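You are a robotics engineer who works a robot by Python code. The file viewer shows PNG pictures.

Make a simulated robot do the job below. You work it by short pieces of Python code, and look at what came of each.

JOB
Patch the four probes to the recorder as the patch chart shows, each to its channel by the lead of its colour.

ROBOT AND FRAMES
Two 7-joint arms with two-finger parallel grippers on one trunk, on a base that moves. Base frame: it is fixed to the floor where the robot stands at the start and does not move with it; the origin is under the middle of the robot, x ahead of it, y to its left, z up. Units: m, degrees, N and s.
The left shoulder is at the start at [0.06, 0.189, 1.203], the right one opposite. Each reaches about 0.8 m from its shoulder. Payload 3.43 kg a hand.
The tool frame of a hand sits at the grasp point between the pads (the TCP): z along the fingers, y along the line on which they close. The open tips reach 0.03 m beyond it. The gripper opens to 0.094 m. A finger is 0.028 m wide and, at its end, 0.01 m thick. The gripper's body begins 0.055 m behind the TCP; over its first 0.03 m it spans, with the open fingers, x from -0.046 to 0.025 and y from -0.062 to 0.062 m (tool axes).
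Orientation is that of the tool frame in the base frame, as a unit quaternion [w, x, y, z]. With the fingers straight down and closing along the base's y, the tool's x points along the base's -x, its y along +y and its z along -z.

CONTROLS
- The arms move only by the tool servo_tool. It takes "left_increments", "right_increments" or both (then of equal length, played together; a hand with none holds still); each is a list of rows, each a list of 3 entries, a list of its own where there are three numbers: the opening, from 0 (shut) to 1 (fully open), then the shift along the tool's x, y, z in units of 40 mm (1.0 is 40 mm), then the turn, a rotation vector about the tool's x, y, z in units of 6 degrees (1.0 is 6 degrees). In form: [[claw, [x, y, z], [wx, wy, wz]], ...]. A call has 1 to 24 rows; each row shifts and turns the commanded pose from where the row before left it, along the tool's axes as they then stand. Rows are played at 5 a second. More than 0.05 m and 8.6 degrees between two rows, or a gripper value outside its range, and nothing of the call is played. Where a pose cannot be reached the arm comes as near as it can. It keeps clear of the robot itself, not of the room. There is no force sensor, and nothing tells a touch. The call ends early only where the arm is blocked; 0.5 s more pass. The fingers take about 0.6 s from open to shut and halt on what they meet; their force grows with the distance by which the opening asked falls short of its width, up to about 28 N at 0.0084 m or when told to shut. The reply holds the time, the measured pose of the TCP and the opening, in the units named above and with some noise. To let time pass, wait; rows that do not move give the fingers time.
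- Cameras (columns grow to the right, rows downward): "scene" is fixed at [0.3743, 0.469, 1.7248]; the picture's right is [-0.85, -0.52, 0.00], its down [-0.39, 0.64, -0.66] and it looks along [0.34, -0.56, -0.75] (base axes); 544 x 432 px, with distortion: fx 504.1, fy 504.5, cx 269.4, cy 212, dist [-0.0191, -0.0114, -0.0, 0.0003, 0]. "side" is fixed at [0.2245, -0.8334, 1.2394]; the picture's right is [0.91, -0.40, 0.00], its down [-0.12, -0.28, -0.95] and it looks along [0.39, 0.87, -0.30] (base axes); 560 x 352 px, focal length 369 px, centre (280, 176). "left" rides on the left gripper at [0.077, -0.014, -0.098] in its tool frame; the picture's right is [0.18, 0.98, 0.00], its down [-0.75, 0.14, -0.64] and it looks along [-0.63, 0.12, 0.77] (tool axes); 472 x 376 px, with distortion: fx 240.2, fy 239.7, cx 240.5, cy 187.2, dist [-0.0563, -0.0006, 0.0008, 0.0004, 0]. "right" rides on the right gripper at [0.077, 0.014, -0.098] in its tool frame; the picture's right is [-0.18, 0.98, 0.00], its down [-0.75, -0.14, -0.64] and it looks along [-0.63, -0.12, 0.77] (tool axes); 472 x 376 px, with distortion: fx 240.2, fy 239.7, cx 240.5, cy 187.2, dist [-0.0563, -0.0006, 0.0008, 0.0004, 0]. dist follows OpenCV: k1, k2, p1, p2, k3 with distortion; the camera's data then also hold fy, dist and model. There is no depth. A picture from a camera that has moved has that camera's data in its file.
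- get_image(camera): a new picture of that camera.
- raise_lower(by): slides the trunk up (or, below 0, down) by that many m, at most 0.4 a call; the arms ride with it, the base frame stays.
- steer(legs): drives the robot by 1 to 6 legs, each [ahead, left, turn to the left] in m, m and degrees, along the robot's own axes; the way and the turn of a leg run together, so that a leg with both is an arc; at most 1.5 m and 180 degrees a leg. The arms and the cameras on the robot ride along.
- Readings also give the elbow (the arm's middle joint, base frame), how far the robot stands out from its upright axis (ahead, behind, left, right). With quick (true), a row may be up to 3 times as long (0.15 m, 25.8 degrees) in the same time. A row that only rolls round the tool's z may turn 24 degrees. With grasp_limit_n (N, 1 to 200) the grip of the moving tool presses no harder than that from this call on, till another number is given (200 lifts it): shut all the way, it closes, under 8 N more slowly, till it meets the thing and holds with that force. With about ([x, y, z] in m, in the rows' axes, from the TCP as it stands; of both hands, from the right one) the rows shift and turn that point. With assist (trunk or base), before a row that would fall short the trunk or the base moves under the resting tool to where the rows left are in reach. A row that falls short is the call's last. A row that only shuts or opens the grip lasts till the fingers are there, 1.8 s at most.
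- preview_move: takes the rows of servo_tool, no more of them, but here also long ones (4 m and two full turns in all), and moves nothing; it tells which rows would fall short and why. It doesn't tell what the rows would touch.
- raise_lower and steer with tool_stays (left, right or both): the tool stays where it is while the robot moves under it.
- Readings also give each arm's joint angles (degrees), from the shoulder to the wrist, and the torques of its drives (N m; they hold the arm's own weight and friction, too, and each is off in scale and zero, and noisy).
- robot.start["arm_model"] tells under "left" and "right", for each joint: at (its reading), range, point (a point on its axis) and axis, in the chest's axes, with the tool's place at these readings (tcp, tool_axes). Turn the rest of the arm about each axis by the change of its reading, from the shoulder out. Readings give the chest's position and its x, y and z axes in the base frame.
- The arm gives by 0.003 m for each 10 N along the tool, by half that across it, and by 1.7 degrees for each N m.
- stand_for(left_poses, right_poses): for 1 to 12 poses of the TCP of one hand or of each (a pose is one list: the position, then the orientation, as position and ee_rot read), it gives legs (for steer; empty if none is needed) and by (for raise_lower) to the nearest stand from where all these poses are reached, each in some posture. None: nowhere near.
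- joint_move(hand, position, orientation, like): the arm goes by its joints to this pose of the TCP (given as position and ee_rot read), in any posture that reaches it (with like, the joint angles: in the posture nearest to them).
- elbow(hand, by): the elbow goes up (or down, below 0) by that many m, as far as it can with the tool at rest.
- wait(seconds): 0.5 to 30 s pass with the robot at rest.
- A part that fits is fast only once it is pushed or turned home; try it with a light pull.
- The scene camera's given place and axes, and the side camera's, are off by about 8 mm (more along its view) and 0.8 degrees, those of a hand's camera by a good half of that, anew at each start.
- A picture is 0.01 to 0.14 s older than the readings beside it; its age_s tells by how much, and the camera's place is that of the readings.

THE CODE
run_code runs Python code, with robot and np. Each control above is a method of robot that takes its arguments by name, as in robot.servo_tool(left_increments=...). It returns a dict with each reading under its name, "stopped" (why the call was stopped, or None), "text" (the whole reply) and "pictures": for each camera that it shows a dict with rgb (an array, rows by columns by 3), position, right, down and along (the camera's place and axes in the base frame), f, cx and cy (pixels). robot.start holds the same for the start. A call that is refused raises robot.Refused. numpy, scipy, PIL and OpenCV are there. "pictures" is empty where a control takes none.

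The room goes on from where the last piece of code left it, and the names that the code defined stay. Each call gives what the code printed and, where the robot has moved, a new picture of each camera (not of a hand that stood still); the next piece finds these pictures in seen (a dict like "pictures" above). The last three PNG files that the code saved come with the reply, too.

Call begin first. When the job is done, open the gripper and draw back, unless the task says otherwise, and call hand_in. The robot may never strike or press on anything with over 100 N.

Request:
begin()

```text
The code runs in /workdir/runs/start0.
clock: 0.0
left_position: [0.3838, 0.1559, 1.0387]
left_ee_rot: [-0.001, 0.0, 1.0, 0.0]
left_opening: 0.094
left_joint angles: [-5.6, 14.7, 21.2, 115.0, 0.0, 29.0, 5.6]
left_joint torques: [0.12, -13.76, -7.54, -3.09, -0.05, 0.01, -0.04]
left_elbow: [0.2198, 0.1738, 1.465]
right_position: [0.3227, -0.4344, 1.0095]
right_ee_rot: [-0.001, 0.0, 1.0, 0.002]
right_opening: 0.0941
right_joint angles: [43.0, 20.6, 26.3, 104.1, 0.0, 29.0, -43.0]
right_joint torques: [-0.92, -13.31, -7.7, -4.19, 0.14, -0.02, -0.14]
right_elbow: [0.2049, -0.3216, 1.4364]
trunk travel left (down, up): [-0.775, 0.215]
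robot x, y, heading: [-0.0026, -0.0036, 0.3]
stands out: [0.429, 0.23, 0.26, 0.495]
chest position: [0.0012, -0.0003, 1.2018]
chest axes: [[1.0, 0.0, -0.0012], [0.0, 1.0, 0.0008], [0.0012, -0.0008, 1.0]]
at 0 s; pictures: scene, right, left, side
```

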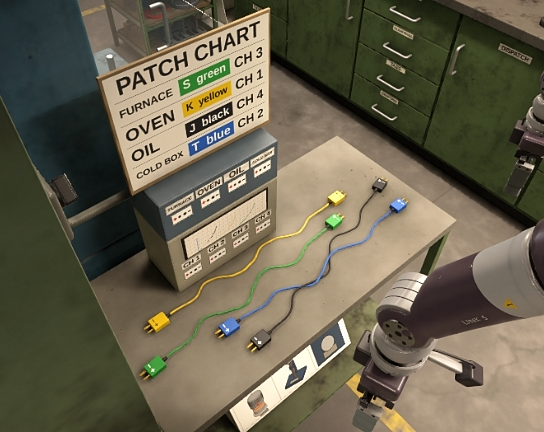

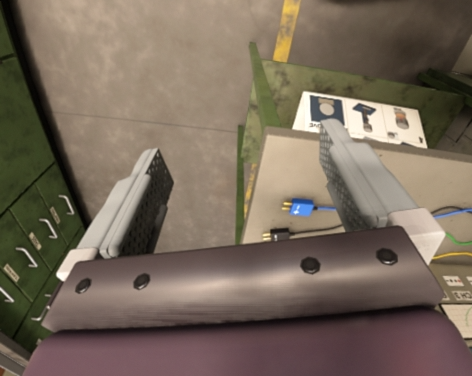

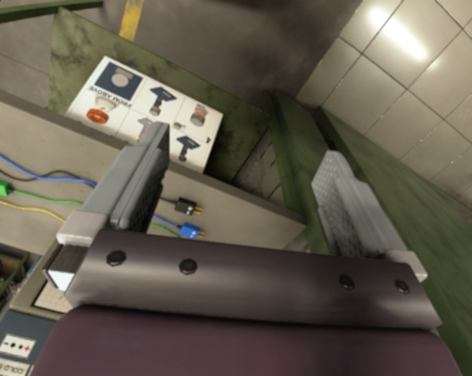

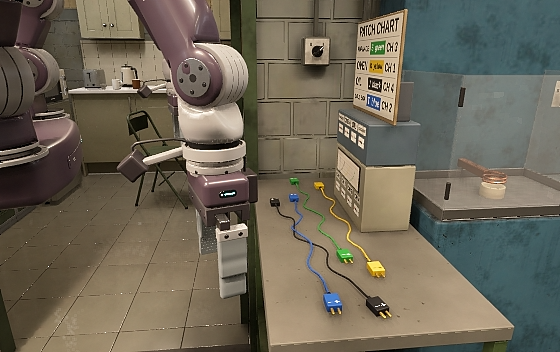

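```python
from PIL import Image
import cv2, json
print(robot.start.keys())
P=robot.start['pictures']
for k,v in P.items():
    print(k,{a:(b if a!='rgb' else b.shape) for a,b in v.items()})
print(json.dumps(robot.start['arm_model'],default=str))
def crop(img,x0,y0,x1,y1,s,name):
    im=Image.fromarray(np.asarray(img).astype(np.uint8)).crop((x0,y0,x1,y1)).resize((int((x1-x0)*s),int((y1-y0)*s)),Image.LANCZOS)
    im.save(name)
crop(P['scene']['rgb'],120,110,300,300,6,'a.png')
crop(P['scene']['rgb'],120,160,430,400,4,'b.png')
crop(P['side']['rgb'],250,90,450,340,5,'c.png')
```

```text
dict_keys(['stopped', 'text', 'clock', 'left_position', 'left_ee_rot', 'left_opening', 'left_joint angles', 'left_joint torques', 'left_elbow', 'right_position', 'right_ee_rot', 'right_opening', 'right_joint angles', 'right_joint torques', 'right_elbow', 'trunk travel left (down, up)', 'robot x, y, heading', 'stands out', 'chest position', 'chest axes', 'pictures', 'arm_model'])
scene {'position': array([0.3743, 0.469 , 1.7248]), 'right': array([-0.8547, -0.5191,  0.    ]), 'down': array([-0.3908,  0.6435, -0.6582]), 'along': array([ 0.3417, -0.5626, -0.7528]), 'f': 504.1, 'cx': 269.4, 'cy': 212.0, 'fy': 504.5, 'dist': array([-0.0191, -0.0114, -0.    ,  0.0003,  0.    ]), 'model': 'radial', 'age_s': 0.126, 'rgb': (432, 544, 3)}
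right {'position': array([ 0.2458, -0.4187,  1.1074]), 'right': array([1.851e-01, 9.827e-01, 7.000e-04]), 'down': array([ 0.7541, -0.1426,  0.6411]), 'along': array([ 0.6302, -0.1182, -0.7674]), 'f': 240.2, 'cx': 240.5, 'cy': 187.2, 'fy': 239.7, 'dist': array([-0.0563, -0.0006,  0.0008,  0.0004,  0.    ]), 'model': 'radial', 'age_s': 0.04, 'rgb': (376, 472, 3)}
left {'position': array([0.304 , 0.1413, 1.1371]), 'right': array([-1.833e-01,  9.831e-01,  6.000e-04]), 'down': array([0.7539, 0.1401, 0.642 ]), 'along': array([ 0.6311,  0.1181, -0.7667]), 'f': 240.2, 'cx': 240.5, 'cy': 187.2, 'fy': 239.7, 'dist': array([-0.0563, -0.0006,  0.0008,  0.0004,  0.    ]), 'model': 'radial', 'age_s': 0.033, 'rgb': (376, 472, 3)}
side {'position': array([ 0.2245, -0.8334,  1.2394]), 'right': array([ 0.9146, -0.4043,  0.    ]), 'down': array([-0.1233, -0.2789, -0.9524]), 'along': array([ 0.3851,  0.8711, -0.3049]), 'f': 369.0, 'cx': 280.0, 'cy': 176.0, 'age_s': 0.108, 'rgb': (352, 560, 3)}
{"left": {"at": [-5.64, 14.69, 21.23, 115.04, -0.01, 29.02, 5.64], "range": [[-129.0, 129.0], [-18.0, 155.0], [-26.0, 95.0], [2.0, 147.0], [-164.0, 164.0], [-115.0, 55.0], [-172.0, 172.0]], "point": [[0.0586, 0.1897, -0.0997], [0.0585, 0.1898, 0.0003], [0.0984, 0.186, 0.1539], [0.2189, 0.1742, 0.2623], [0.291, 0.167, 0.2036], [0.38, 0.1581, 0.0429], [0.3801, 0.1581, -0.0271]], "axis": [[-0.0012, 0.0008, 1.0], [0.0982, 0.9952, -0.0007], [0.0982, 0.9952, -0.0007], [0.0982, 0.9952, -0.0007], [-0.4841, 0.0484, 0.8737], [0.0983, 0.9952, -0.0006], [-0.0014, 0.0008, 1.0]], "slides": [false, false, false, false, false, false, false], "tcp": [0.3803, 0.158, -0.1621], "tool_axes": [[-1.0, 0.0, -0.0014], [0.0, 1.0, -0.0008], [0.0014, -0.0008, -1.0]]}, "right": {"at": [43.0, 20.63, 26.28, 104.07, 0.02, 29.01, -43.01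], "range": [[-129.0, 129.0], [-18.0, 155.0], [-26.0, 95.0], [2.0, 147.0], [-164.0, 164.0], [-115.0, 55.0], [-172.0, 172.0]], "point": [[0.0586, -0.1879, -0.0994], [0.0585, -0.1878, 0.0006], [0.0993, -0.2259, 0.1493], [0.2013, -0.321, 0.2326], [0.2542, -0.3704, 0.1739], [0.3197, -0.4314, 0.0132], [0.3198, -0.4314, -0.0568]], "axis": [[0.0012, -0.0008, -1.0], [0.682, 0.7313, 0.0002], [0.682, 0.7313, 0.0002], [0.682, 0.7313, 0.0002], [0.3558, -0.3316, -0.8738], [0.6822, 0.7312, 0.0004], [0.0014, -0.0008, -1.0]], "slides": [false, false, false, false, false, false, false], "tcp": [0.32, -0.4316, -0.1918], "tool_axes": [[-1.0, 0.0, -0.0014], [0.0, 1.0, -0.0008], [0.0014, -0.0008, -1.0]]}}
at 0 s; pictures: a.png, b.png, c.png
```

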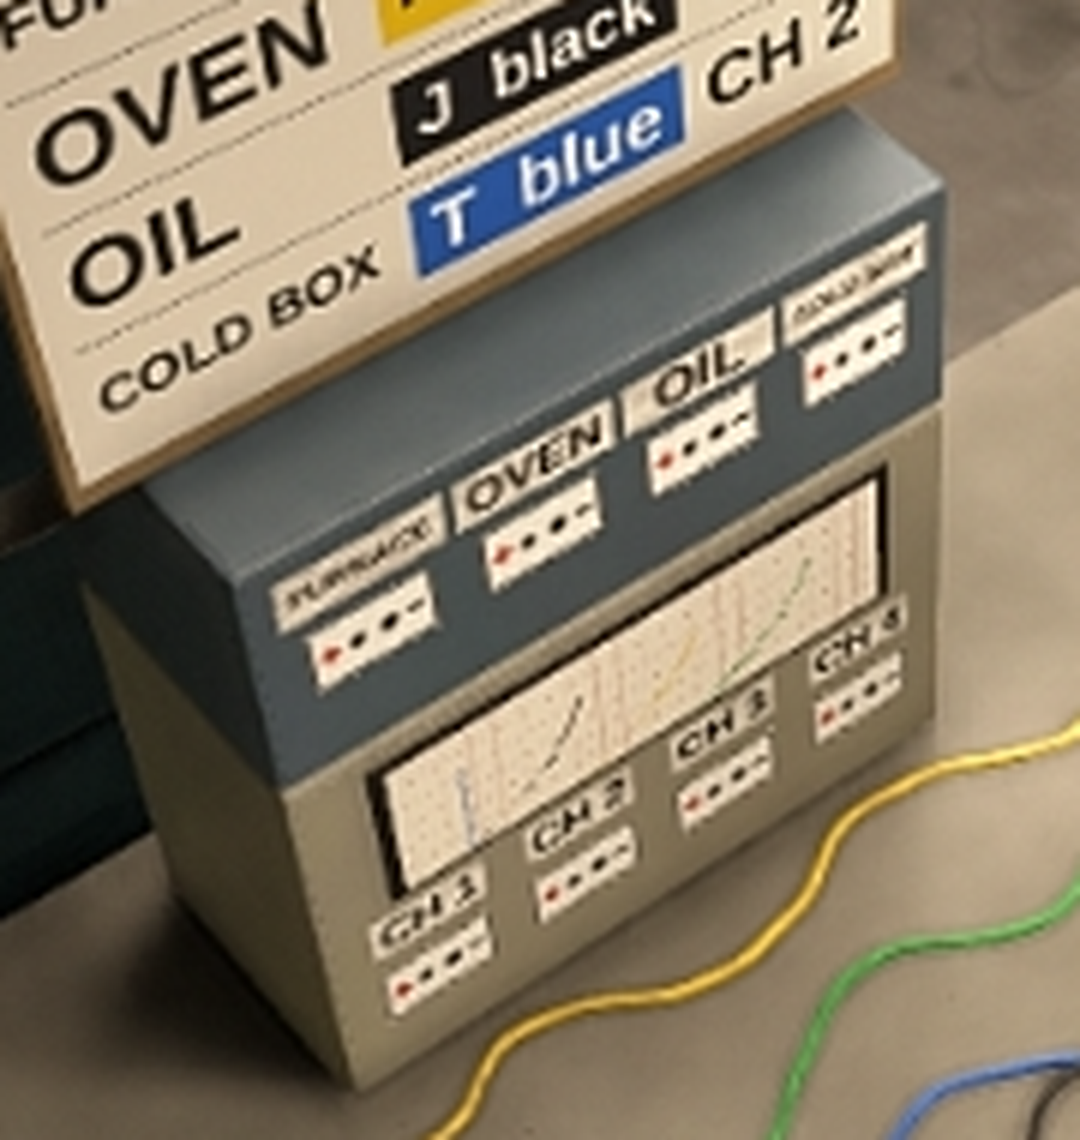

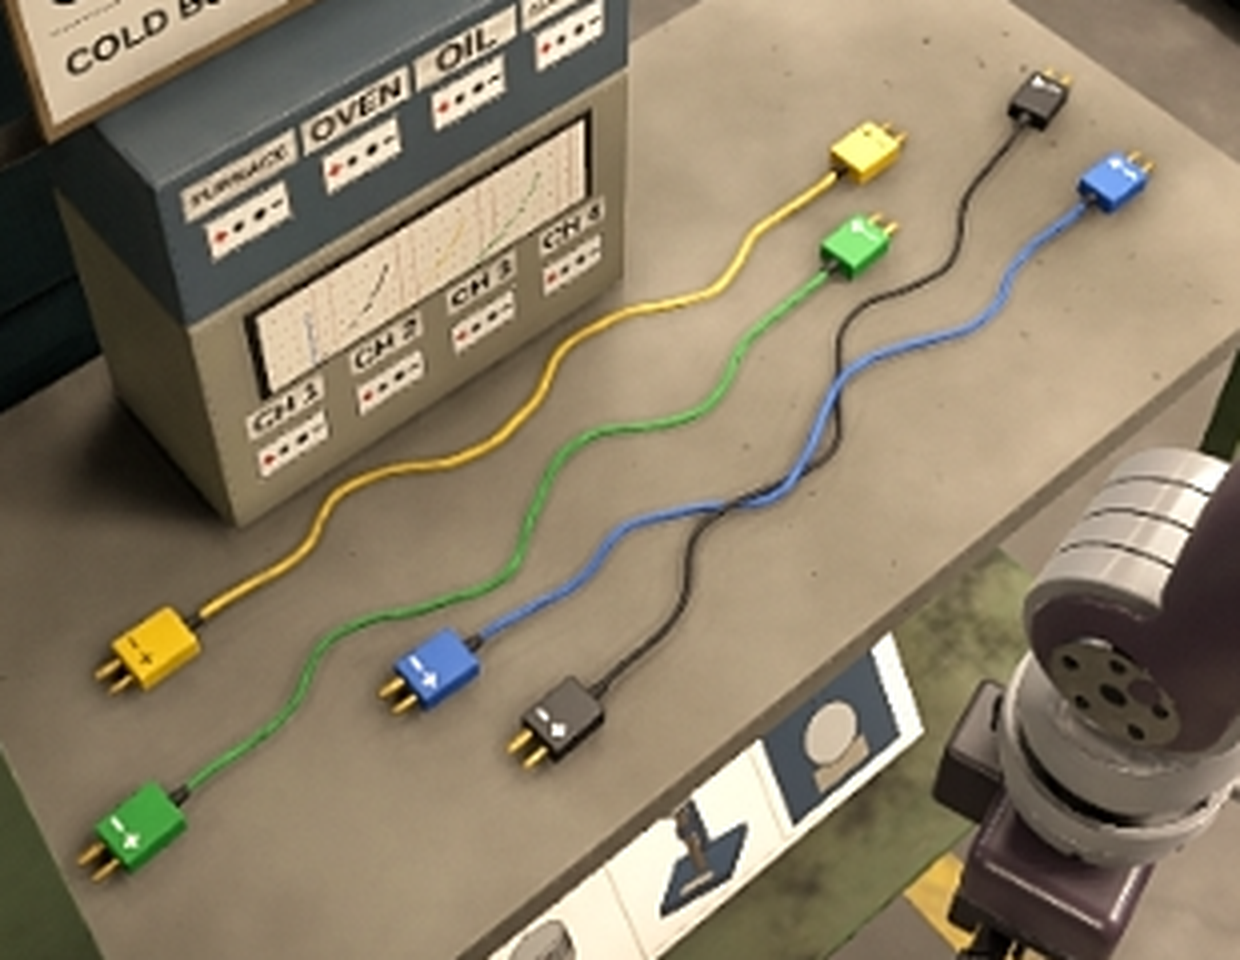

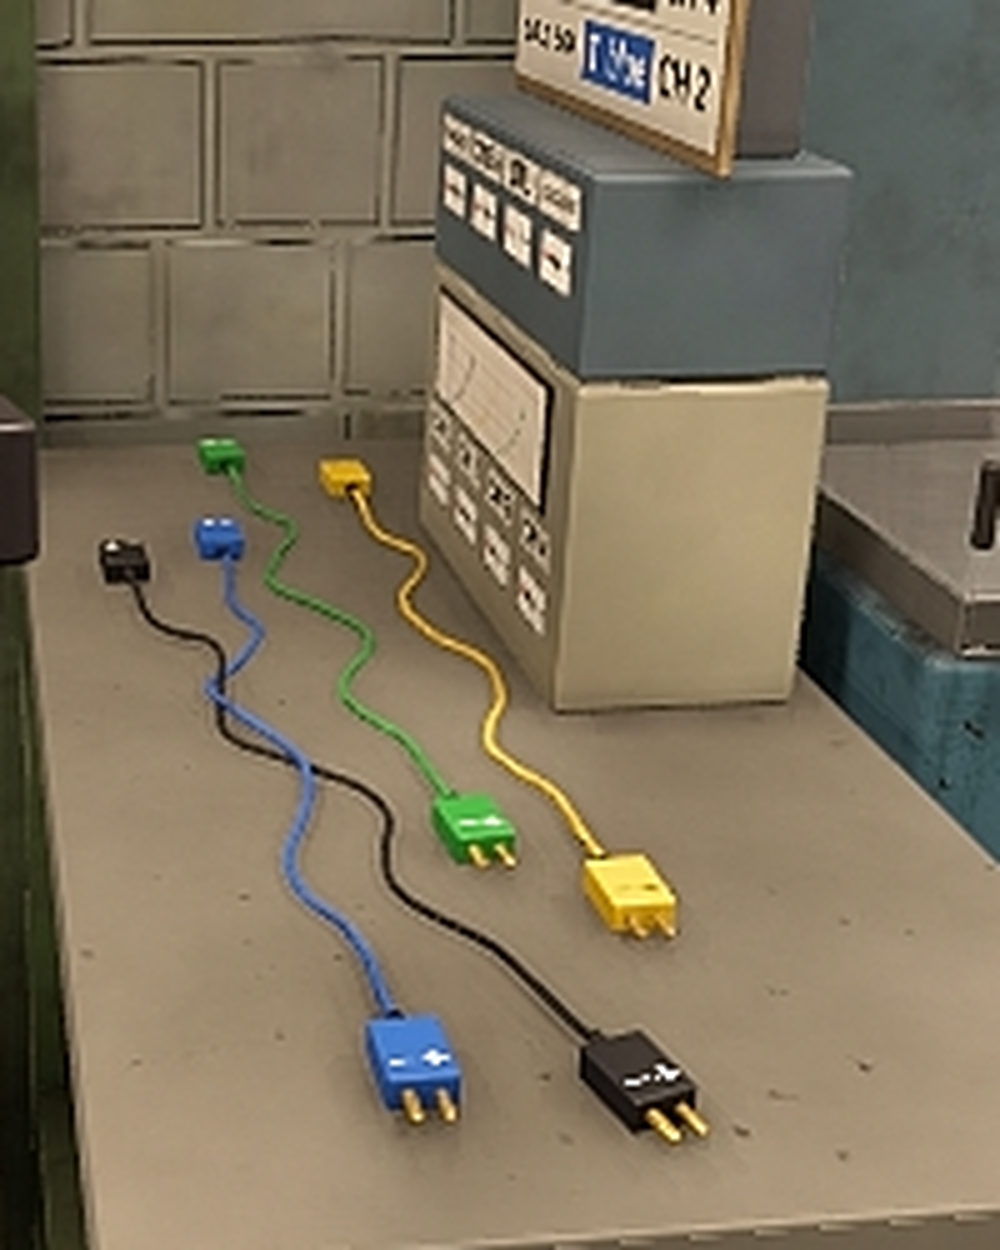

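```python
import time
from scipy.spatial.transform import Rotation as Rot
from scipy.optimize import least_squares
np.set_printoptions(precision=4,suppress=True,linewidth=160)
def Kof(c):
    return np.array([[c['f'],0,c['cx']],[0,c.get('fy',c['f']),c['cy']],[0,0,1.]]), np.array(c.get('dist',np.zeros(5)),float)
def Rof(c):
    R=np.array([c['right'],c['down'],c['along']]).T
    u,s,vt=np.linalg.svd(R); return u@vt
def ray(c,uv):
    K,D=Kof(c)
    n=cv2.undistortPoints(np.array([[uv]],float),K,D)[0,0]
    d=Rof(c)@np.array([n[0],n[1],1]); return np.array(c['position'],float),d/np.linalg.norm(d)
def proj(c,X):
    K,D=Kof(c); X=np.atleast_2d(X)
    Xc=(X-np.array(c['position']))@Rof(c)
    return cv2.projectPoints(Xc.reshape(-1,1,3).astype(float),np.zeros(3),np.zeros(3),K,D)[0].reshape(-1,2)
def tri(obs):
    A=np.zeros((3,3));b=np.zeros(3)
    for c,uv in obs:
        o,d=ray(c,uv);M=np.eye(3)-np.outer(d,d);A+=M;b+=M@o
    X=np.linalg.solve(A,b)
    return X,[np.round(proj(c,X)[0]-uv,1) for c,uv in obs]
def onz(c,uv,z):
    o,d=ray(c,uv);return o+d*(z-o[2])/d[2]
sa=lambda x,y:(120+x/6-.5,110+y/6-.5)
sb=lambda x,y:(120+x/4-.5,160+y/4-.5)
sc=lambda x,y:(250+x/5-.5,90+y/5-.5)
pts={'yelL':(sb(155,640),sc(345,470)),'grnL':(sb(140,820),sc(221,448)),'bluL':(sb(436,662),sc(220,528)),'blkL':(sb(563,708),sc(125,550)),
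'yelR':(sb(866,145),sc(630,880)),'grnR':(sb(856,238),sc(475,815)),'bluR':(sb(1112,176),sc(413,1048)),'blkR':(sb(1038,92),sc(640,1063)),
'recBR':(sa(935,718),sc(555,710)),'recTR':(sa(945,187),sc(597,180)),'recTL':(sa(235,580),sc(445,100)),'recBL':(sa(355,1090),sc(418,530)),
'furn':(sa(372,632),sc(455,192)),'oven':(sa(543,533),sc(484,212)),'oil':(sa(704,440),sc(517,236)),'cold':(sa(856,352),sc(555,262)),
'ch1':(sa(440,968),sc(438,480)),'ch2':(sa(587,874),sc(465,517)),'ch3':(sa(726,784),sc(497,558)),'ch4':(sa(858,697),sc(532,603))}
G={}
for k,(a,b) in pts.items():
    X,e=tri([(P['scene'],a),(P['side'],b)]);G[k]=X;print(k,X,e)
for uv in [(336,137),(457,220),(165,432),(88,283)]:
    print(uv,onz(P['scene'],uv,G['recBR'][2]))
crop(P['scene']['rgb'],80,0,300,200,5,'a.png')
crop(P['left']['rgb'],0,0,472,376,2.5,'b.png')
crop(P['right']['rgb'],0,0,472,376,2.5,'c.png')
```

```text
yelL [0.8089 0.166  0.8474] [array([1.2, 1.8]), array([ 1.1, -0.6])]
grnL [0.7553 0.2415 0.847 ] [array([1.5, 2.1]), array([ 1.2, -0.6])]
bluL [0.6865 0.1035 0.8463] [array([1. , 1.4]), array([ 1. , -0.5])]
blkL [0.6203 0.0924 0.8466] [array([1.4, 1.7]), array([ 1.3, -0.5])]
yelR [ 0.664  -0.3159  0.8429] [array([0.3, 0.4]), array([ 0.5, -0.3])]
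grnR [ 0.6361 -0.247   0.8431] [array([0.4, 0.5]), array([ 0.6, -0.3])]
bluR [ 0.5291 -0.3713  0.8405] [array([0.4, 0.4]), array([ 0.7, -0.3])]
blkR [ 0.5941 -0.4116  0.8421] [array([0.2, 0.3]), array([ 0.5, -0.2])]
recBR [ 0.7399 -0.1599  0.8323] [array([0.2, 0.3]), array([ 0.3, -0.2])]
recTR [ 0.7401 -0.1615  1.0953] [array([0.1, 0.3]), array([ 0.2, -0.2])]
recTL [0.8204 0.0876 1.098 ] [array([0.7, 1.6]), array([ 0.8, -0.7])]
recBL [0.8203 0.0886 0.8317] [array([1.7, 2.7]), array([ 1.8, -1.1])]
furn [0.8074 0.053  1.0502] [array([0.6, 1.2]), array([ 0.7, -0.5])]
oven [ 0.7878 -0.0055  1.0504] [array([0.5, 1. ]), array([ 0.6, -0.5])]
oil [ 0.7686 -0.0642  1.0498] [array([0.4, 0.9]), array([ 0.6, -0.5])]
cold [ 0.7494 -0.1229  1.0496] [array([0.3, 0.6]), array([ 0.5, -0.4])]
ch1 [0.8066 0.053  0.8764] [array([0.8, 1.3]), array([ 0.9, -0.6])]
ch2 [ 0.7874 -0.0057  0.8754] [array([0.7, 1.2]), array([ 0.9, -0.6])]
ch3 [ 0.769  -0.0645  0.8744] [array([0.6, 1. ]), array([ 0.8, -0.5])]
ch4 [ 0.7503 -0.1233  0.8742] [array([0.5, 0.9]), array([ 0.8, -0.5])]
(336, 137) [ 0.7652 -0.5216  0.8323]
(457, 220) [ 0.3937 -0.4033  0.8323]
(165, 432) [0.6729 0.3213 0.8323]
(88, 283) [1.0023 0.169  0.8323]
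at 0 s; pictures: a.png, b.png, c.png
```

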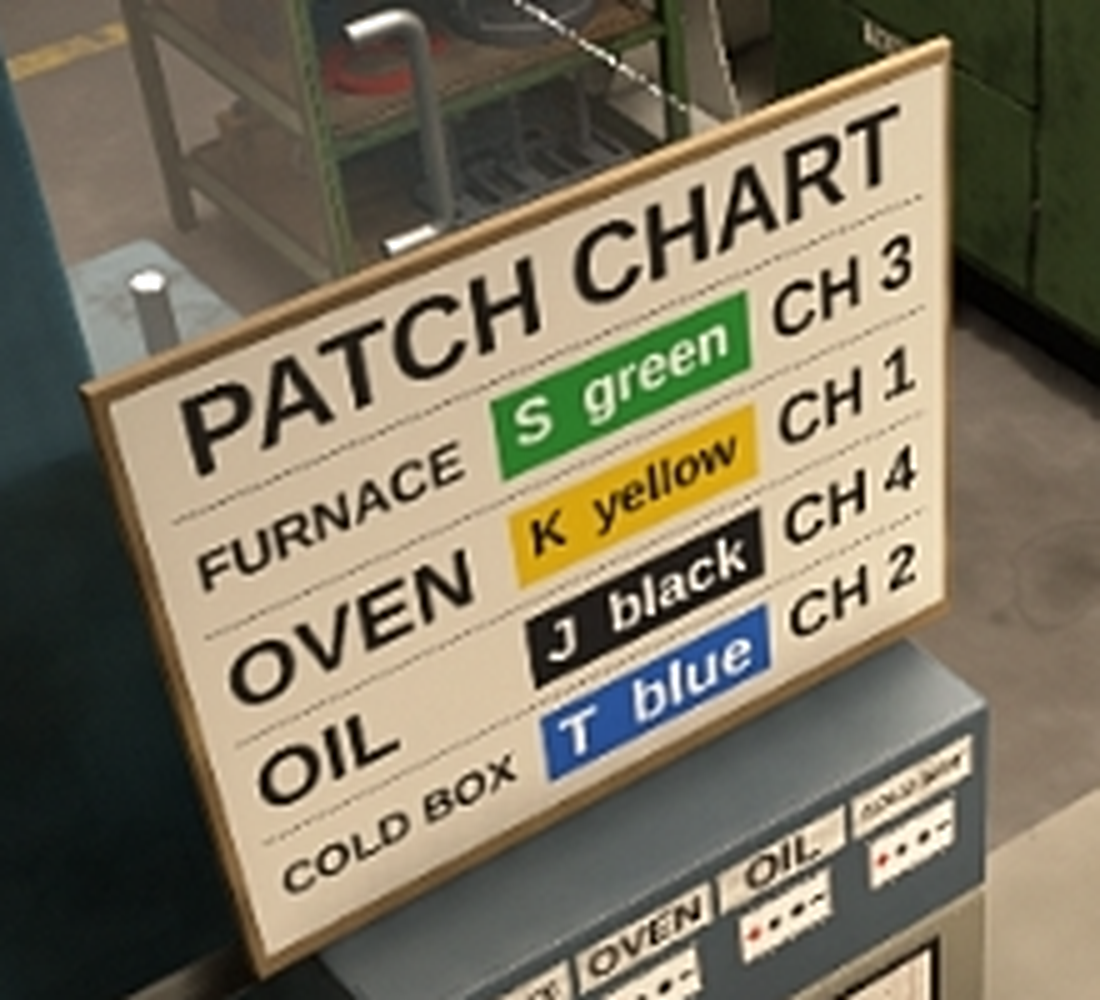

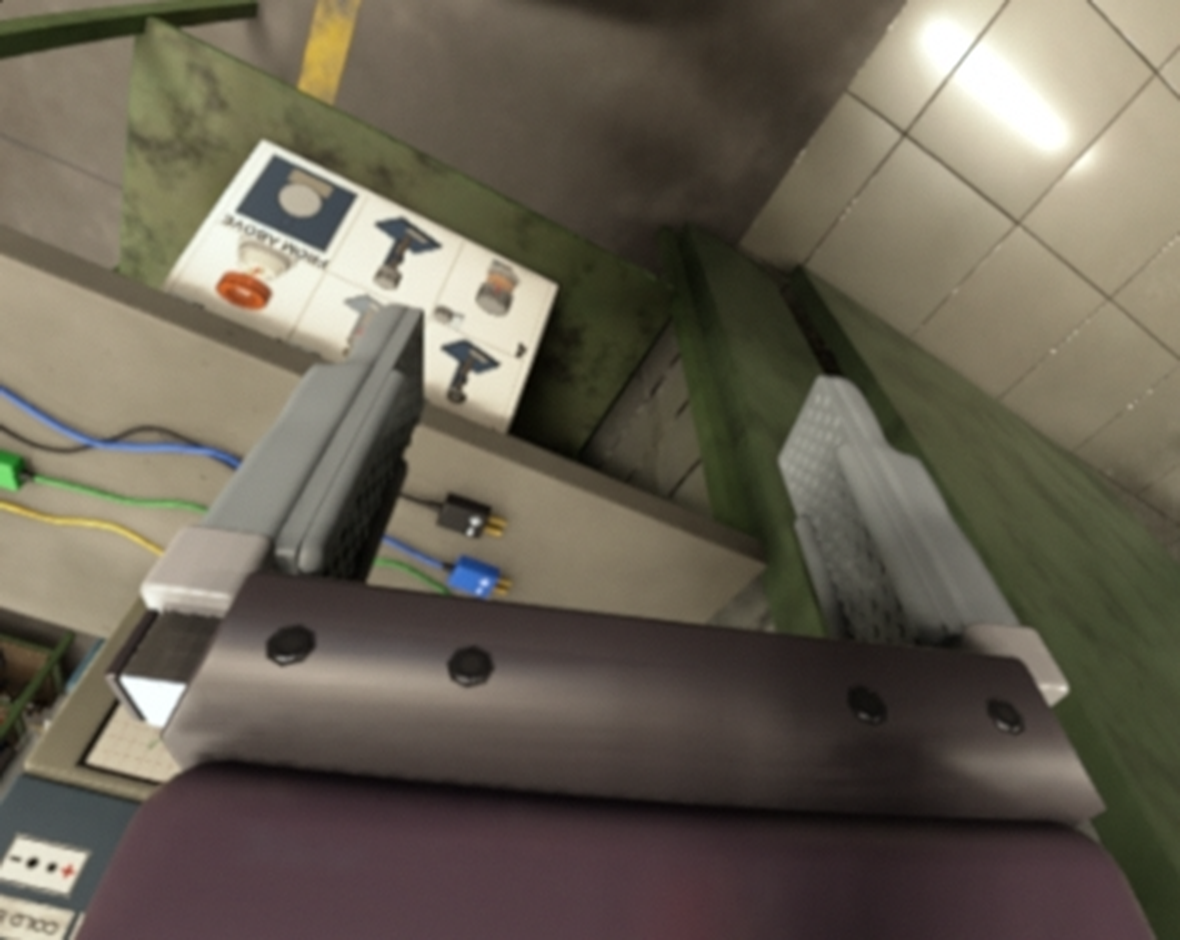

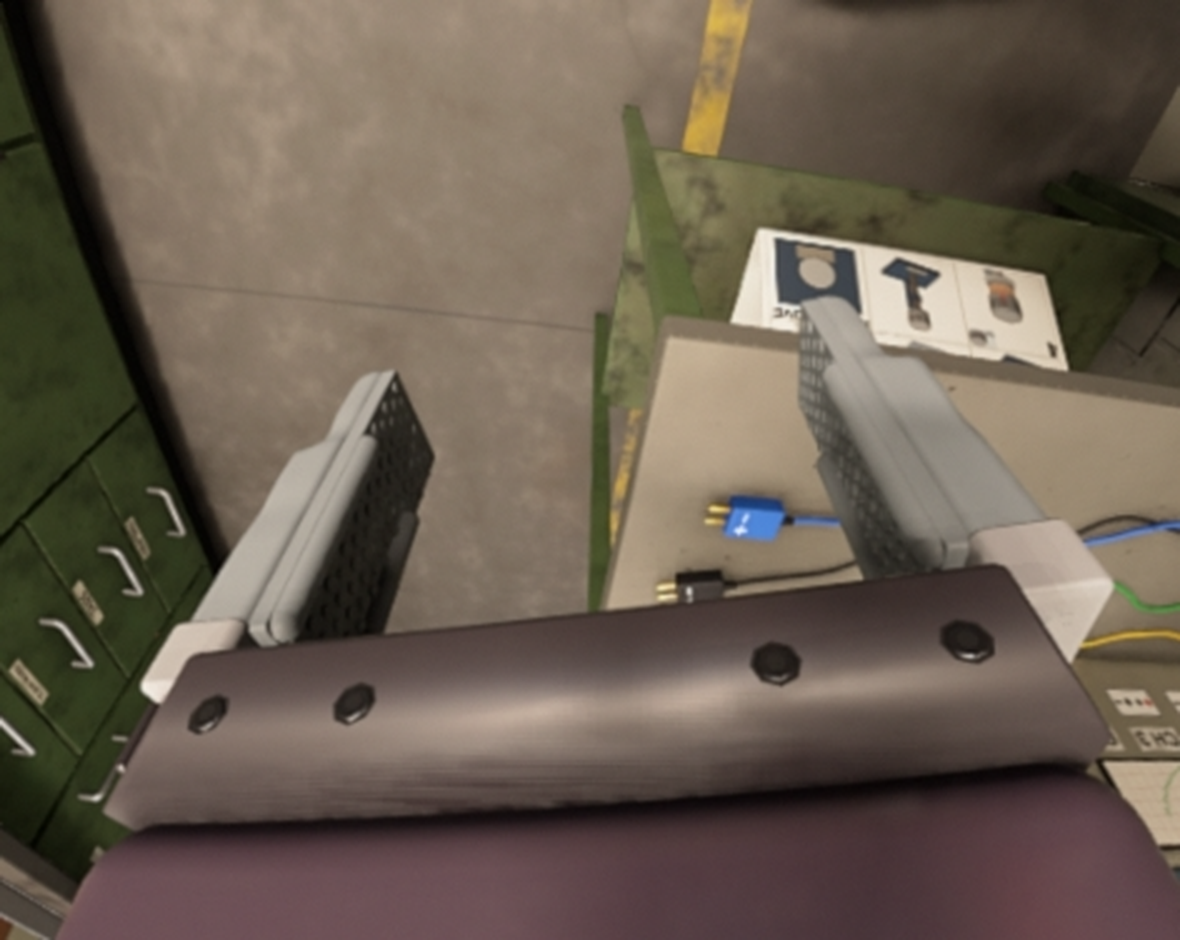

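```python
rs=[robot.get_image(camera='right') for i in range(8)]
print(rs[0].keys()); print(rs[0]['text'])
for r in rs:
    c=r['pictures']['right']
    print(r.get('clock'),r.get('right_position'),r.get('right_ee_rot'),c['position'],c['along'],c['right'])
n=np.array([0.9526,-0.304,0]);t=np.array([0.304,0.9526,0])
def nt(X): return np.round([X@n,X@t,X[2]],4)
for k in G: print(k,nt(G[k]))
print('floor pts left cam')
for uv in [(690,230),(662,228),(745,243),(800,268),(255,8),(905,0)]:
    X=onz(P['left'],np.array(uv)/2.5,0);print(uv,X,nt(X))
print('table corners')
for cam,uv in [('left',(765,563)),('left',(0,255)),('right',(670,335)),('right',(1180,400)),('right',(612,605))]:
    X=onz(P[cam],np.array(uv)/2.5,0.832);print(uv,X,nt(X))
for uv in [(625,108),(600,315)]:
    X=onz(P['right'],np.array(uv)/2.5,0);print(uv,X,nt(X))
for z in [0.85,1.0,1.2,1.4]:
    print(z,[nt(onz(P['scene'],uv,z)) for uv in [(0,75),(88,283),(165,432)]])
```

```text
dict_keys(['stopped', 'text', 'taken', 'pictures'])
taken
None None None [ 0.2458 -0.4187  1.1074] [ 0.6302 -0.1182 -0.7674] [0.1851 0.9827 0.0007]
None None None [ 0.2458 -0.4187  1.1074] [ 0.6302 -0.1182 -0.7674] [0.1851 0.9827 0.0007]
None None None [ 0.2458 -0.4187  1.1074] [ 0.6302 -0.1182 -0.7674] [0.1851 0.9827 0.0007]
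None None None [ 0.2458 -0.4187  1.1074] [ 0.6302 -0.1182 -0.7674] [0.1851 0.9827 0.0007]
None None None [ 0.2458 -0.4187  1.1074] [ 0.6302 -0.1182 -0.7674] [0.1851 0.9827 0.0007]
None None None [ 0.2458 -0.4187  1.1074] [ 0.6302 -0.1182 -0.7674] [0.1851 0.9827 0.0007]
None None None [ 0.2458 -0.4187  1.1074] [ 0.6302 -0.1182 -0.7674] [0.1851 0.9827 0.0007]
None None None [ 0.2458 -0.4187  1.1074] [ 0.6302 -0.1182 -0.7674] [0.1851 0.9827 0.0007]
yelL [0.7201 0.404  0.8474]
grnL [0.6461 0.4596 0.847 ]
bluL [0.6225 0.3073 0.8463]
blkL [0.5628 0.2766 0.8466]
yelR [ 0.7286 -0.0991  0.8429]
grnR [ 0.6811 -0.0419  0.8431]
bluR [ 0.6169 -0.1928  0.8405]
blkR [ 0.6911 -0.2115  0.8421]
recBR [0.7534 0.0726 0.8323]
recTR [0.7541 0.0712 1.0953]
recTL [0.7548 0.3329 1.098 ]
recBL [0.7545 0.3337 0.8317]
furn [0.753  0.296  1.0502]
oven [0.7522 0.2342 1.0504]
oil [0.7517 0.1724 1.0498]
cold [0.7512 0.1108 1.0496]
ch1 [0.7522 0.2956 0.8764]
ch2 [0.7518 0.234  0.8754]
ch3 [0.7521 0.1723 0.8744]
ch4 [0.7522 0.1106 0.8742]
floor pts left cam
(690, 230) [0.6379 0.3729 0.    ] [0.4944 0.5491 0.    ]
(662, 228) [0.6442 0.3205 0.    ] [0.5162 0.5012 0.    ]
(745, 243) [0.6417 0.4821 0.    ] [0.4647 0.6543 0.    ]
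(800, 268) [0.6676 0.604  0.    ] [0.4523 0.7783 0.    ]
(255, 8) [ 0.4153 -0.3874  0.    ] [ 0.5133 -0.2428  0.    ]
(905, 0) [0.2238 0.6043 0.    ] [0.0295 0.6437 0.    ]
table corners
(765, 563) [0.6259 0.3295 0.832 ] [0.4961 0.5042 0.832 ]
(0, 255) [ 0.4659 -0.1602  0.832 ] [ 0.4925 -0.011   0.832 ]
(670, 335) [ 0.3921 -0.4107  0.832 ] [ 0.4983 -0.272   0.832 ]
(1180, 400) [ 0.4832 -0.1232  0.832 ] [0.4978 0.0295 0.832 ]
(612, 605) [ 0.6037 -0.4778  0.832 ] [ 0.7203 -0.2717  0.832 ]
(625, 108) [ 0.4117 -0.41    0.    ] [ 0.5168 -0.2655  0.    ]
(600, 315) [ 0.7644 -0.5182  0.    ] [ 0.8857 -0.2612  0.    ]
0.85 [array([1.7513, 0.3151, 0.85  ]), array([0.8898, 0.4676, 0.85  ]), array([0.5368, 0.5116, 0.85  ])]
1.0 [array([1.4877, 0.3572, 1.    ]), array([0.7739, 0.4835, 1.    ]), array([0.4814, 0.52  , 1.    ])]
1.2 [array([1.1363, 0.4133, 1.2   ]), array([0.6194, 0.5048, 1.2   ]), array([0.4076, 0.5312, 1.2   ])]
1.4 [array([0.7848, 0.4694, 1.4   ]), array([0.4649, 0.526 , 1.4   ]), array([0.3338, 0.5424, 1.4   ])]
at 0 s; pictures: none, as the robot has not moved
```

```python
for i in range(6):
    r=robot.wait(seconds=0.5); c=robot.get_image(camera='right')['pictures']['right']
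    print(r['clock'],r['right_position'],r['right_ee_rot'],r['right_opening'],r['right_joint angles'],c['position'],c['along'],c['right'],r['robot x, y, heading'],r['chest position'])
print(r['text'])
# finger geometry from the right camera picture (tool frame)
ct=dict(c);ct.update(position=np.array([0.077,0.014,-0.098]),right=np.array([-0.183,0.983,0]),down=np.array([-0.754,-0.140,-0.642]),along=np.array([-0.631,-0.118,0.767]))
for uv,y in [((395,372),-0.047),((433,458),-0.047),((418,513),-0.047),((376,438),-0.047),((292,638),-0.047),((800,303),0.047),((800,405),0.047),((820,455),0.047),((827,365),0.047),((945,565),0.047)]:
    o,d=ray(ct,np.array(uv)/2.5-0.3); print(uv,o+d*(y-o[1])/d[1])
```

```text
0.5 [0.322, -0.4334, 1.0086] [-0.001, 0.0, 1.0, 0.002] 0.0941 [42.9, 20.7, 26.2, 103.9, 0.0, 29.2, -42.9] [ 0.2454 -0.4194  1.1066] [ 0.6295 -0.1167 -0.7682] [0.1842 0.9829 0.0016] [-0.0026, -0.0036, 0.3] [0.0012, -0.0003, 1.2018]
1.0 [0.322, -0.4334, 1.0086] [-0.001, 0.0, 1.0, 0.002] 0.0941 [42.9, 20.7, 26.2, 103.9, 0.0, 29.1, -42.9] [ 0.2454 -0.4194  1.1066] [ 0.6297 -0.1168 -0.7681] [0.1842 0.9829 0.0016] [-0.0026, -0.0036, 0.3] [0.0012, -0.0003, 1.2018]
1.5 [0.3219, -0.4334, 1.0086] [-0.001, 0.0, 1.0, 0.002] 0.0941 [42.9, 20.7, 26.2, 103.9, 0.0, 29.1, -42.9] [ 0.2453 -0.4194  1.1066] [ 0.6297 -0.1168 -0.7681] [0.1842 0.9829 0.0016] [-0.0026, -0.0036, 0.3] [0.0012, -0.0003, 1.2018]
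2.0 [0.3219, -0.4334, 1.0086] [-0.001, 0.0, 1.0, 0.002] 0.0941 [42.9, 20.7, 26.2, 103.9, 0.0, 29.1, -42.9] [ 0.2453 -0.4194  1.1066] [ 0.6297 -0.1168 -0.768 ] [0.1842 0.9829 0.0016] [-0.0026, -0.0036, 0.3] [0.0012, -0.0003, 1.2018]
2.5 [0.3219, -0.4334, 1.0086] [-0.001, 0.0, 1.0, 0.002] 0.0941 [42.9, 20.7, 26.2, 103.9, 0.0, 29.1, -42.9] [ 0.2453 -0.4194  1.1066] [ 0.6297 -0.1168 -0.7681] [0.1842 0.9829 0.0016] [-0.0026, -0.0036, 0.3] [0.0012, -0.0003, 1.2018]
3.1 [0.3219, -0.4334, 1.0086] [-0.001, 0.0, 1.0, 0.002] 0.0941 [42.9, 20.7, 26.2, 103.9, 0.0, 29.1, -42.9] [ 0.2453 -0.4194  1.1066] [ 0.6297 -0.1168 -0.7681] [0.1842 0.9829 0.0016] [-0.0026, -0.0036, 0.3] [0.0012, -0.0003, 1.2018]
clock: 3.1
left_position: [0.3843, 0.1559, 1.039]
left_ee_rot: [-0.001, 0.0, 1.0, 0.001]
left_opening: 0.094
left_joint angles: [-5.7, 14.8, 21.2, 114.9, -0.1, 29.2, 5.7]
left_joint torques: [0.03, -13.87, -7.35, -3.05, 0.02, 0.01, -0.01]
left_elbow: [0.2198, 0.1738, 1.465]
right_position: [0.3219, -0.4334, 1.0086]
right_ee_rot: [-0.001, 0.0, 1.0, 0.002]
right_opening: 0.0941
right_joint angles: [42.9, 20.7, 26.2, 103.9, 0.0, 29.1, -42.9]
right_joint torques: [-0.95, -13.11, -7.54, -4.57, 0.07, 0.03, -0.1]
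right_elbow: [0.2041, -0.3212, 1.4353]
trunk travel left (down, up): [-0.775, 0.215]
robot x, y, heading: [-0.0026, -0.0036, 0.3]
stands out: [0.43, 0.23, 0.26, 0.495]
chest position: [0.0012, -0.0003, 1.2018]
chest axes: [[1.0, 0.0, -0.0012], [0.0, 1.0, 0.0008], [0.0012, -0.0008, 1.0]]
(395, 372) [ 0.0149 -0.047   0.0237]
(433, 458) [-0.0107 -0.047   0.0227]
(418, 513) [-0.0122 -0.047   0.0037]
(376, 438) [ 0.0111 -0.047   0.0029]
(292, 638) [ 0.0092 -0.047  -0.0455]
(800, 303) [0.0133 0.047  0.0274]
(800, 405) [-0.0132  0.047   0.0253]
(820, 455) [-0.0146  0.047   0.0073]
(827, 365) [0.0097 0.047  0.0061]
(945, 565) [ 0.0113  0.047  -0.0475]
at 3 s; pictures: scene, side
```

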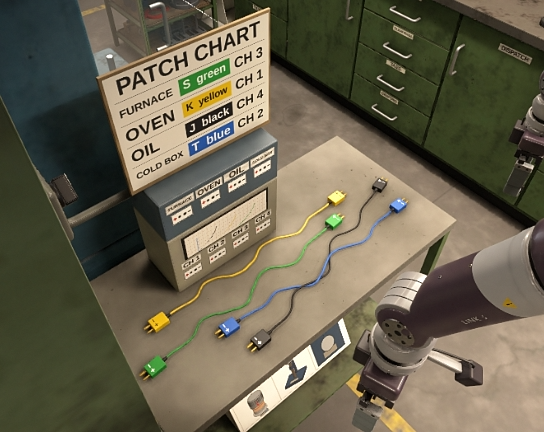

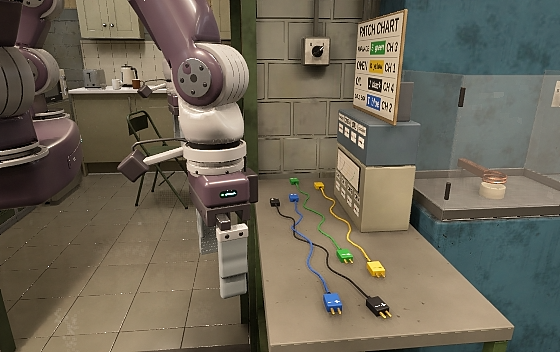

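```python
def q2R(q): return Rot.from_quat([q[1],q[2],q[3],q[0]]).as_matrix()
def R2q(R):
    x,y,z,w=Rot.from_matrix(R).as_quat(); return [float(w),float(x),float(y),float(z)]
ST={'r':r}
def upd(r): ST['r']=r; return r
def pose(h,r=None):
    r=r or ST['r']; return np.array(r[h+'_position'],float),q2R(r[h+'_ee_rot'])
OP={'left':1.0,'right':1.0}
CMD={h:pose(h) for h in OP}
def rows_to(p0,R0,p1,R1,op,step=0.02,astep=5.0,nmin=1):
    dR=Rot.from_matrix(R0.T@R1).as_rotvec()
    N=int(max(nmin,np.ceil(np.linalg.norm(p1-p0)/step),np.ceil(np.degrees(np.linalg.norm(dR))/astep)))
    rows=[];R=R0.copy();w=dR/N;dp=(p1-p0)/N
    for i in range(N):
        rows.append([float(op),[float(v) for v in R.T@dp/0.04],[float(v) for v in np.degrees(w)/6]])
        R=R@Rot.from_rotvec(w).as_matrix()
    return rows
def err(h):
    p,R=pose(h);pc,Rc=CMD[h]
    return (p-pc)*1000,np.degrees(Rot.from_matrix(R@Rc.T).as_rotvec())
def go(h,p=None,R=None,op=None,step=0.02,astep=5.0,nmin=1,verbose=True,**kw):
    p0,R0=CMD[h]
    p=p0 if p is None else np.array(p,float); R=R0 if R is None else R
    if op is not None: OP[h]=op
    rows=rows_to(p0,R0,p,R,OP[h],step,astep,nmin)
    for i in range(0,len(rows),24):
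        r=upd(robot.servo_tool(**{h+'_increments':rows[i:i+24]},**kw))
        if r['stopped']:
            print('STOPPED',r['stopped']);CMD[h]=pose(h);print(r['text']);raise RuntimeError('stopped')
    CMD[h]=(p,R)
    e,a=err(h)
    if verbose: print(h,'t=%.1f'%r['clock'],'err mm',np.round(e,1),'deg',np.round(a,2),'op',r[h+'_opening'],'q',r[h+'_joint angles'])
    if np.linalg.norm(e)>8: print(r['text']); raise RuntimeError('off target')
    return r
def Rtool(yaw,tilt,roll=0):
    # yaw: heading (deg, base) toward which the fingers lean; camera stays on the far (rear) side
    R0=np.diag([-1.,1,-1])
    return Rot.from_euler('z',yaw,degrees=True).as_matrix()@Rot.from_euler('x',roll,degrees=True).as_matrix()@Rot.from_euler('y',-tilt,degrees=True).as_matrix()@R0
def W(n_,t_,z): return n*n_+t*t_+np.array([0,0,z])
YAW=float(np.degrees(np.arctan2(n[1],n[0])))
def shot(cam): return robot.get_image(camera=cam)['pictures'][cam]
print(YAW,Rtool(0,25))
for h in OP:
    c=shot(h);p,R=pose(h);print(h,R.T@(c['position']-p),R.T@Rof(c))
r=go('right',[0.33,-0.35,1.05],Rtool(0,-35))
print(r['text']); print(r['pictures'].keys())
```

```text
-17.699266361049833 [[-0.9063  0.      0.4226]
 [ 0.      1.      0.    ]
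 [-0.4226  0.     -0.9063]]
left [ 0.0792 -0.0146 -0.0987] [[ 0.1847 -0.753  -0.6316]
 [ 0.9828  0.1421  0.118 ]
 [ 0.0009 -0.6425  0.7663]]
right [ 0.0768  0.0144 -0.0978] [[-0.1842 -0.7534 -0.6312]
 [ 0.9829 -0.1399 -0.1198]
 [ 0.002  -0.6425  0.7663]]
right t=5.7 err mm [ -4.7 -25.1 -11.3] deg [ -0.07 -11.46   0.14] op 0.0941 q [28.2, 29.2, 16.1, 100.9, -13.4, 55.6, -18.5]
clock: 5.7
left_position: [0.3839, 0.156, 1.0387]
left_ee_rot: [-0.001, 0.0, 1.0, 0.001]
left_opening: 0.094
left_joint angles: [-5.7, 13.4, 24.5, 113.1, -0.1, 29.0, 5.8]
left_joint torques: [0.39, -13.8, -7.76, -2.9, 0.03, -0.01, -0.01]
left_elbow: [0.2198, 0.1738, 1.465]
right_position: [0.3253, -0.3751, 1.0387]
right_ee_rot: [-0.204, -0.001, 0.979, -0.001]
right_opening: 0.0941
right_joint angles: [28.2, 29.2, 16.1, 100.9, -13.4, 55.6, -18.5]
right_joint torques: [-1.12, -14.75, -7.44, -4.04, -0.03, 0.57, -0.09]
right_elbow: [0.2506, -0.2891, 1.4344]
right hand out of reach, approached as far as the arm can: row 5 (row 5: joint 6 at its end (1 is at the shoulder); short by 0.003 m and 1.0 degrees)
right joints allow a turn about the tool's z of: [190.0, -150.0]
trunk travel left (down, up): [-0.775, 0.215]
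robot x, y, heading: [-0.0026, -0.0036, 0.3]
stands out: [0.465, 0.23, 0.26, 0.438]
chest position: [0.0014, -0.001, 1.2063]
chest axes: [[1.0, 0.0, -0.0014], [0.0, 1.0, 0.0006], [0.0014, -0.0006, 1.0]]
Traceback (most recent call last):
  File "code5", line 46, in <module>
    r=go('right',[0.33,-0.35,1.05],Rtool(0,-35))
  File "code5", line 34, in go
    if np.linalg.norm(e)>8: print(r['text']); raise RuntimeError('off target')
                                              ^^^^^^^^^^^^^^^^^^^^^^^^^^^^^^^^
RuntimeError: off target
at 6 s; pictures: scene, right, side
```

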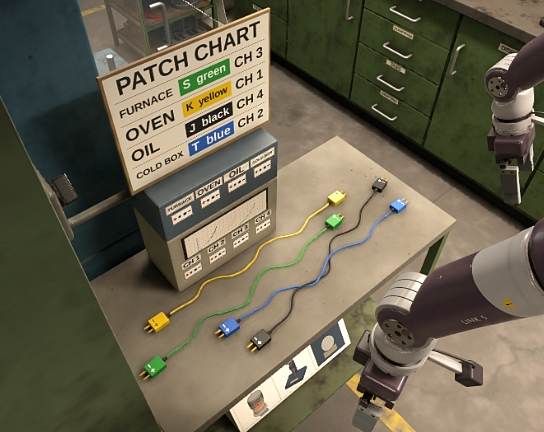

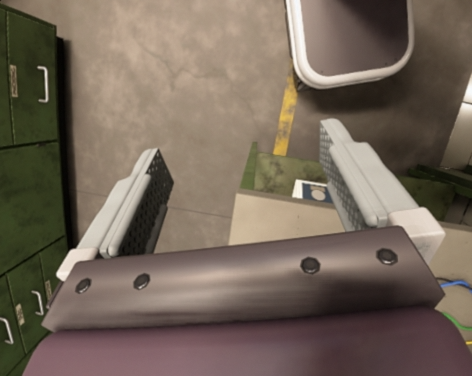

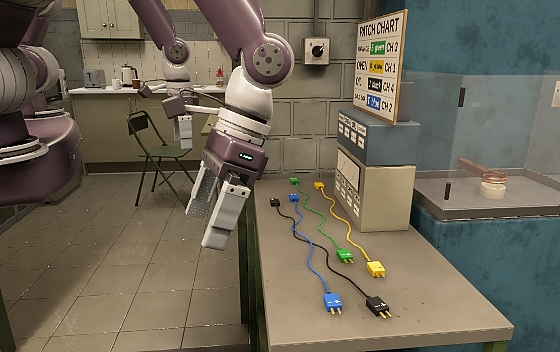

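```python
c=seen['right']
for z in [0.05,0.15,0.25]:
    print(z,[np.round(onz(c,uv,z)[:2],3) for uv in [(320,88),(350,87),(390,76),(296,65),(413,45)]])
CMD['right']=pose('right')
AM=robot.start['arm_model']
def fk(h,q):
    m=AM[h];R=np.eye(3);p=np.zeros(3);pts=[]
    for i in range(7):
        a=np.array(m['axis'][i]);a=a/np.linalg.norm(a);pt=np.array(m['point'][i])
        pts.append(R@pt+p)
        Ri=Rot.from_rotvec(a*np.radians(q[i]-m['at'][i])).as_matrix()
        p=p+R@(pt-Ri@pt);R=R@Ri
    return R@np.array(m['tcp'])+p,R@np.array(m['tool_axes']).T,pts
def ik(h,p,R,chest_p,chest_R,q0=None):
    m=AM[h];lo,hi=np.array(m['range']).T
    pc=chest_R.T@(p-chest_p);Rc=chest_R.T@R
    q0=np.clip(np.array(m['at'] if q0 is None else q0,float),lo+1,hi-1)
    def f(q):
        a,B,_=fk(h,q)
        mar=np.minimum(q-lo,hi-q)
        return np.r_[(a-pc)*1000,np.degrees(Rot.from_matrix(B.T@Rc).as_rotvec())*3,0.02*np.maximum(0,25-mar)]
    s=least_squares(f,q0,bounds=(lo,hi),max_nfev=60)
    return s.x,np.linalg.norm(s.fun[:6]),np.minimum(s.x-lo,hi-s.x).min()
r=ST['r'];cp=np.array(r['chest position']);cR=np.array(r['chest axes']).T
for h in OP:
    a,B,_=fk(h,r[h+'_joint angles']);print(cR@a+cp,pose(h)[0])
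Rh=Rot.from_euler('z',YAW,degrees=True).as_matrix()
tests=[('left',W(.646,.45,.867),Rtool(YAW+90,25)),('left',W(.563,.265,.867),Rtool(YAW+90,25)),('left',W(.72,.40,.867),Rtool(YAW-90,0)),('left',W(.725,.296,.903),Rtool(YAW,25)),('left',W(.725,.11,.903),Rtool(YAW,25)),
('right',W(.73,-.09,.867),Rtool(YAW-90,25)),('right',W(.69,-.2,.867),Rtool(YAW-90,25)),('right',W(.725,.296,1.08),Rtool(YAW,25)),('right',W(.725,.11,1.08),Rtool(YAW,25))]
for nr,tr,zc in [(0.17,0.12,1.2),(0.17,0.12,1.3),(0.2,0.12,1.25),(0.2,0.12,1.35)]:
    print(nr,tr,zc)
    for h,p,R in tests:
        q,e,m=ik(h,p,R,W(nr,tr,zc),Rh);print('  ',h,nt(p),np.round(q),round(e,1),round(m))
```

```text
0.05 [array([ 0.222, -0.089]), array([0.239, 0.036]), array([0.22 , 0.205]), array([ 0.114, -0.178]), array([0.112, 0.305])]
0.15 [array([ 0.229, -0.114]), array([0.244, 0.   ]), array([0.227, 0.154]), array([ 0.131, -0.195]), array([0.128, 0.245])]
0.25 [array([ 0.236, -0.138]), array([ 0.249, -0.036]), array([0.234, 0.103]), array([ 0.147, -0.212]), array([0.145, 0.185])]
[0.3814 0.1569 1.0403] [0.3839 0.156  1.0387]
[ 0.3249 -0.3755  1.0391] [ 0.3253 -0.3751  1.0387]
0.17 0.12 1.2
   left [0.6459 0.4499 0.867 ] [  7.  56.  19.  84. 122. -30. -44.] 0.0 42
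   left [0.5629 0.265  0.867 ] [-21.  52.  19. 101. 125. -29. -16.] 0.0 39
   left [0.7199 0.3999 0.867 ] [  10.   72.   -1.   73.   -0.   36. -100.] 0.0 19
   left [0.7249 0.296  0.903 ] [-2. 51. 15. 93. 10. -5. -9.] 0.0 41
   left [0.7249 0.11   0.903 ] [-26.  57.  12.  81. -60.  12.  83.] 0.0 38
   right [ 0.7299 -0.09    0.867 ] [ -7.  76.  -1.  69. 144. -46. -56.] 0.0 20
   right [ 0.6899 -0.2     0.867 ] [  6.  61.  18.  71. 134. -36. -56.] 0.0 30
   right [0.7249 0.296  1.08  ] [ -42.   58.   -2.   57.  158.  -49. -127.] 0.0 6
   right [0.7249 0.11   1.08  ] [-23.  28.  23.  80. -21.  28.  40.] 0.0 27
0.17 0.12 1.3
   left [0.6459 0.4499 0.867 ] [  7.  75.  18.  71. 116. -28. -37.] 0.0 44
   left [0.5629 0.265  0.867 ] [-21.  71.  19.  87. 118. -26.  -7.] 0.0 45
   left [0.7199 0.3999 0.867 ] [  10.   89.   -1.   58.   -0.   34. -100.] 0.0 21
   left [0.7249 0.296  0.903 ] [-2. 63. 28. 73.  6. -8. -4.] 0.0 54
   left [0.7249 0.11   0.903 ] [-26.  73.  13.  69.  99. -11. -75.] 0.0 39
   right [ 0.7299 -0.09    0.867 ] [ -7.  94.  -1.  51. 145. -46. -56.] 0.0 19
   right [ 0.6899 -0.2     0.867 ] [  6.  78.  20.  54. 132. -35. -54.] 0.0 32
   right [0.7249 0.296  1.08  ] [ -42.   68.   -2.   59.  154.  -39. -120.] 0.0 10
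   right [0.7249 0.11   1.08  ] [ -23.   46.   11.   89.  139.  -15. -118.] 0.0 25
0.2 0.12 1.25
   left [0.6459 0.4499 0.867 ] [  8.  62.  21.  86. 107. -26. -27.] 0.0 47
   left [0.5629 0.265  0.867 ] [-23.  57.  25.  97. 114. -25.  -1.] 0.0 50
   left [0.7199 0.3999 0.867 ] [  11.   70.   11.   70.   -0.   28. -101.] 0.0 27
   left [0.7249 0.296  0.903 ] [ -2.  53.  25.  90.   4. -13.  -2.] 0.0 51
   left [0.7249 0.11   0.903 ] [-28.  62.  15.  83.  81. -12. -55.] 0.0 41
   right [ 0.7299 -0.09    0.867 ] [ -8.  78.   4.  70. 139. -40. -48.] 0.0 25
   right [ 0.6899 -0.2     0.867 ] [  6.  64.  25.  70. 125. -31. -46.] 0.0 39
   right [0.7249 0.296  1.08  ] [ -44.   58.   -2.   69.  153.  -39. -117.] 0.0 11
   right [0.7249 0.11   1.08  ] [ -25.   42.   -1.  104.  140.  -16. -118.] 0.0 24
0.2 0.12 1.35
   left [0.6459 0.4499 0.867 ] [  8.  84.  12.  74. 103. -25. -23.] 0.0 38
   left [0.5629 0.265  0.867 ] [-23.  79.  19.  84. 108. -24.   5.] 0.0 45
   left [0.7199 0.3999 0.867 ] [  11.   92.    4.   57.   -0.   28. -101.] 0.0 27
   left [0.7249 0.296  0.903 ] [ -2.  68.  31.  71.   4. -15.  -2.] 0.0 57
   left [0.7249 0.11   0.903 ] [-28.  77.  19.  65.  73. -12. -47.] 0.0 45
   right [ 0.7299 -0.09    0.867 ] [ -8.  99.  -1.  51. 141. -41. -50.] 0.0 23
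   right [ 0.6899 -0.2     0.867 ] [  6.  88.  11.  61. 122. -30. -43.] 0.0 37
   right [0.7249 0.296  1.08  ] [ -44.   70.   -1.   66.  146.  -31. -109.] 0.0 18
   right [0.7249 0.11   1.08  ] [-25.  39.  33.  80. 115. -11. -93.] 0.0 49
at 6 s; pictures: none, as the robot has not moved
```

```python
def go(h,p=None,R=None,op=None,step=0.02,astep=5.0,nmin=1,verbose=True,tol=8,**kw):
    p0,R0=CMD[h]
    p=p0 if p is None else np.array(p,float); R=R0 if R is None else R
    if op is not None: OP[h]=op
    rows=rows_to(p0,R0,p,R,OP[h],step,astep,nmin)
    for i in range(0,len(rows),24):
        r=upd(robot.servo_tool(**{h+'_increments':rows[i:i+24]},**kw))
        if r['stopped'] or 'out of reach' in r['text']:
            print('STOPPED',r['stopped']);CMD[h]=pose(h);print(r['text']);raise RuntimeError('stopped')
    CMD[h]=(p,R)
    e,a=err(h)
    if verbose: print(h,'t=%.1f'%r['clock'],'err mm',np.round(e,1),'deg',np.round(a,2),'op',r[h+'_opening'],'q',r[h+'_joint angles'])
    if np.linalg.norm(e)>tol: print(r['text']); CMD[h]=pose(h); raise RuntimeError('off target')
    return r
def resync():
    for h in OP: CMD[h]=pose(h)
go('right',[0.33,-0.28,1.05],Rtool(0,0))
r=upd(robot.raise_lower(by=0.06));resync()
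r=upd(robot.steer(legs=[[0,0,-18.0],[0.19,0.12,0]]));resync()
print(r['text'])
```

```text
right t=7.4 err mm [ 1.9 -1.3  0.4] deg [-0.11  0.    0.  ] op 0.0941 q [18.7, 8.0, 23.0, 122.6, -0.2, 26.3, -18.5]
clock: 11.8
left_position: [0.6327, 0.0863, 1.0993]
left_ee_rot: [-0.002, 0.157, 0.988, 0.0]
left_opening: 0.094
left_joint angles: [-5.6, 13.4, 24.7, 112.7, -0.1, 29.2, 5.7]
left_joint torques: [0.16, -14.57, -7.83, -2.8, 0.03, -0.03, -0.05]
left_elbow: [0.4827, 0.1484, 1.526]
right_position: [0.4492, -0.3141, 1.1082]
right_ee_rot: [-0.001, 0.157, 0.988, -0.001]
right_opening: 0.0941
right_joint angles: [18.7, 8.3, 22.6, 122.7, -0.1, 26.3, -18.5]
right_joint torques: [-0.64, -10.64, -6.02, -3.5, 0.06, 0.0, -0.1]
right_elbow: [0.3259, -0.2238, 1.5403]
trunk travel left (down, up): [-0.838, 0.152]
robot x, y, heading: [0.219, 0.0573, -18.0]
stands out: [0.431, 0.252, 0.261, 0.342]
chest position: [0.2207, 0.0547, 1.2668]
chest axes: [[0.9508, -0.3098, -0.0023], [0.3098, 0.9508, -0.0002], [0.0023, -0.0005, 1.0]]
at 12 s; pictures: scene, right, left, side
```

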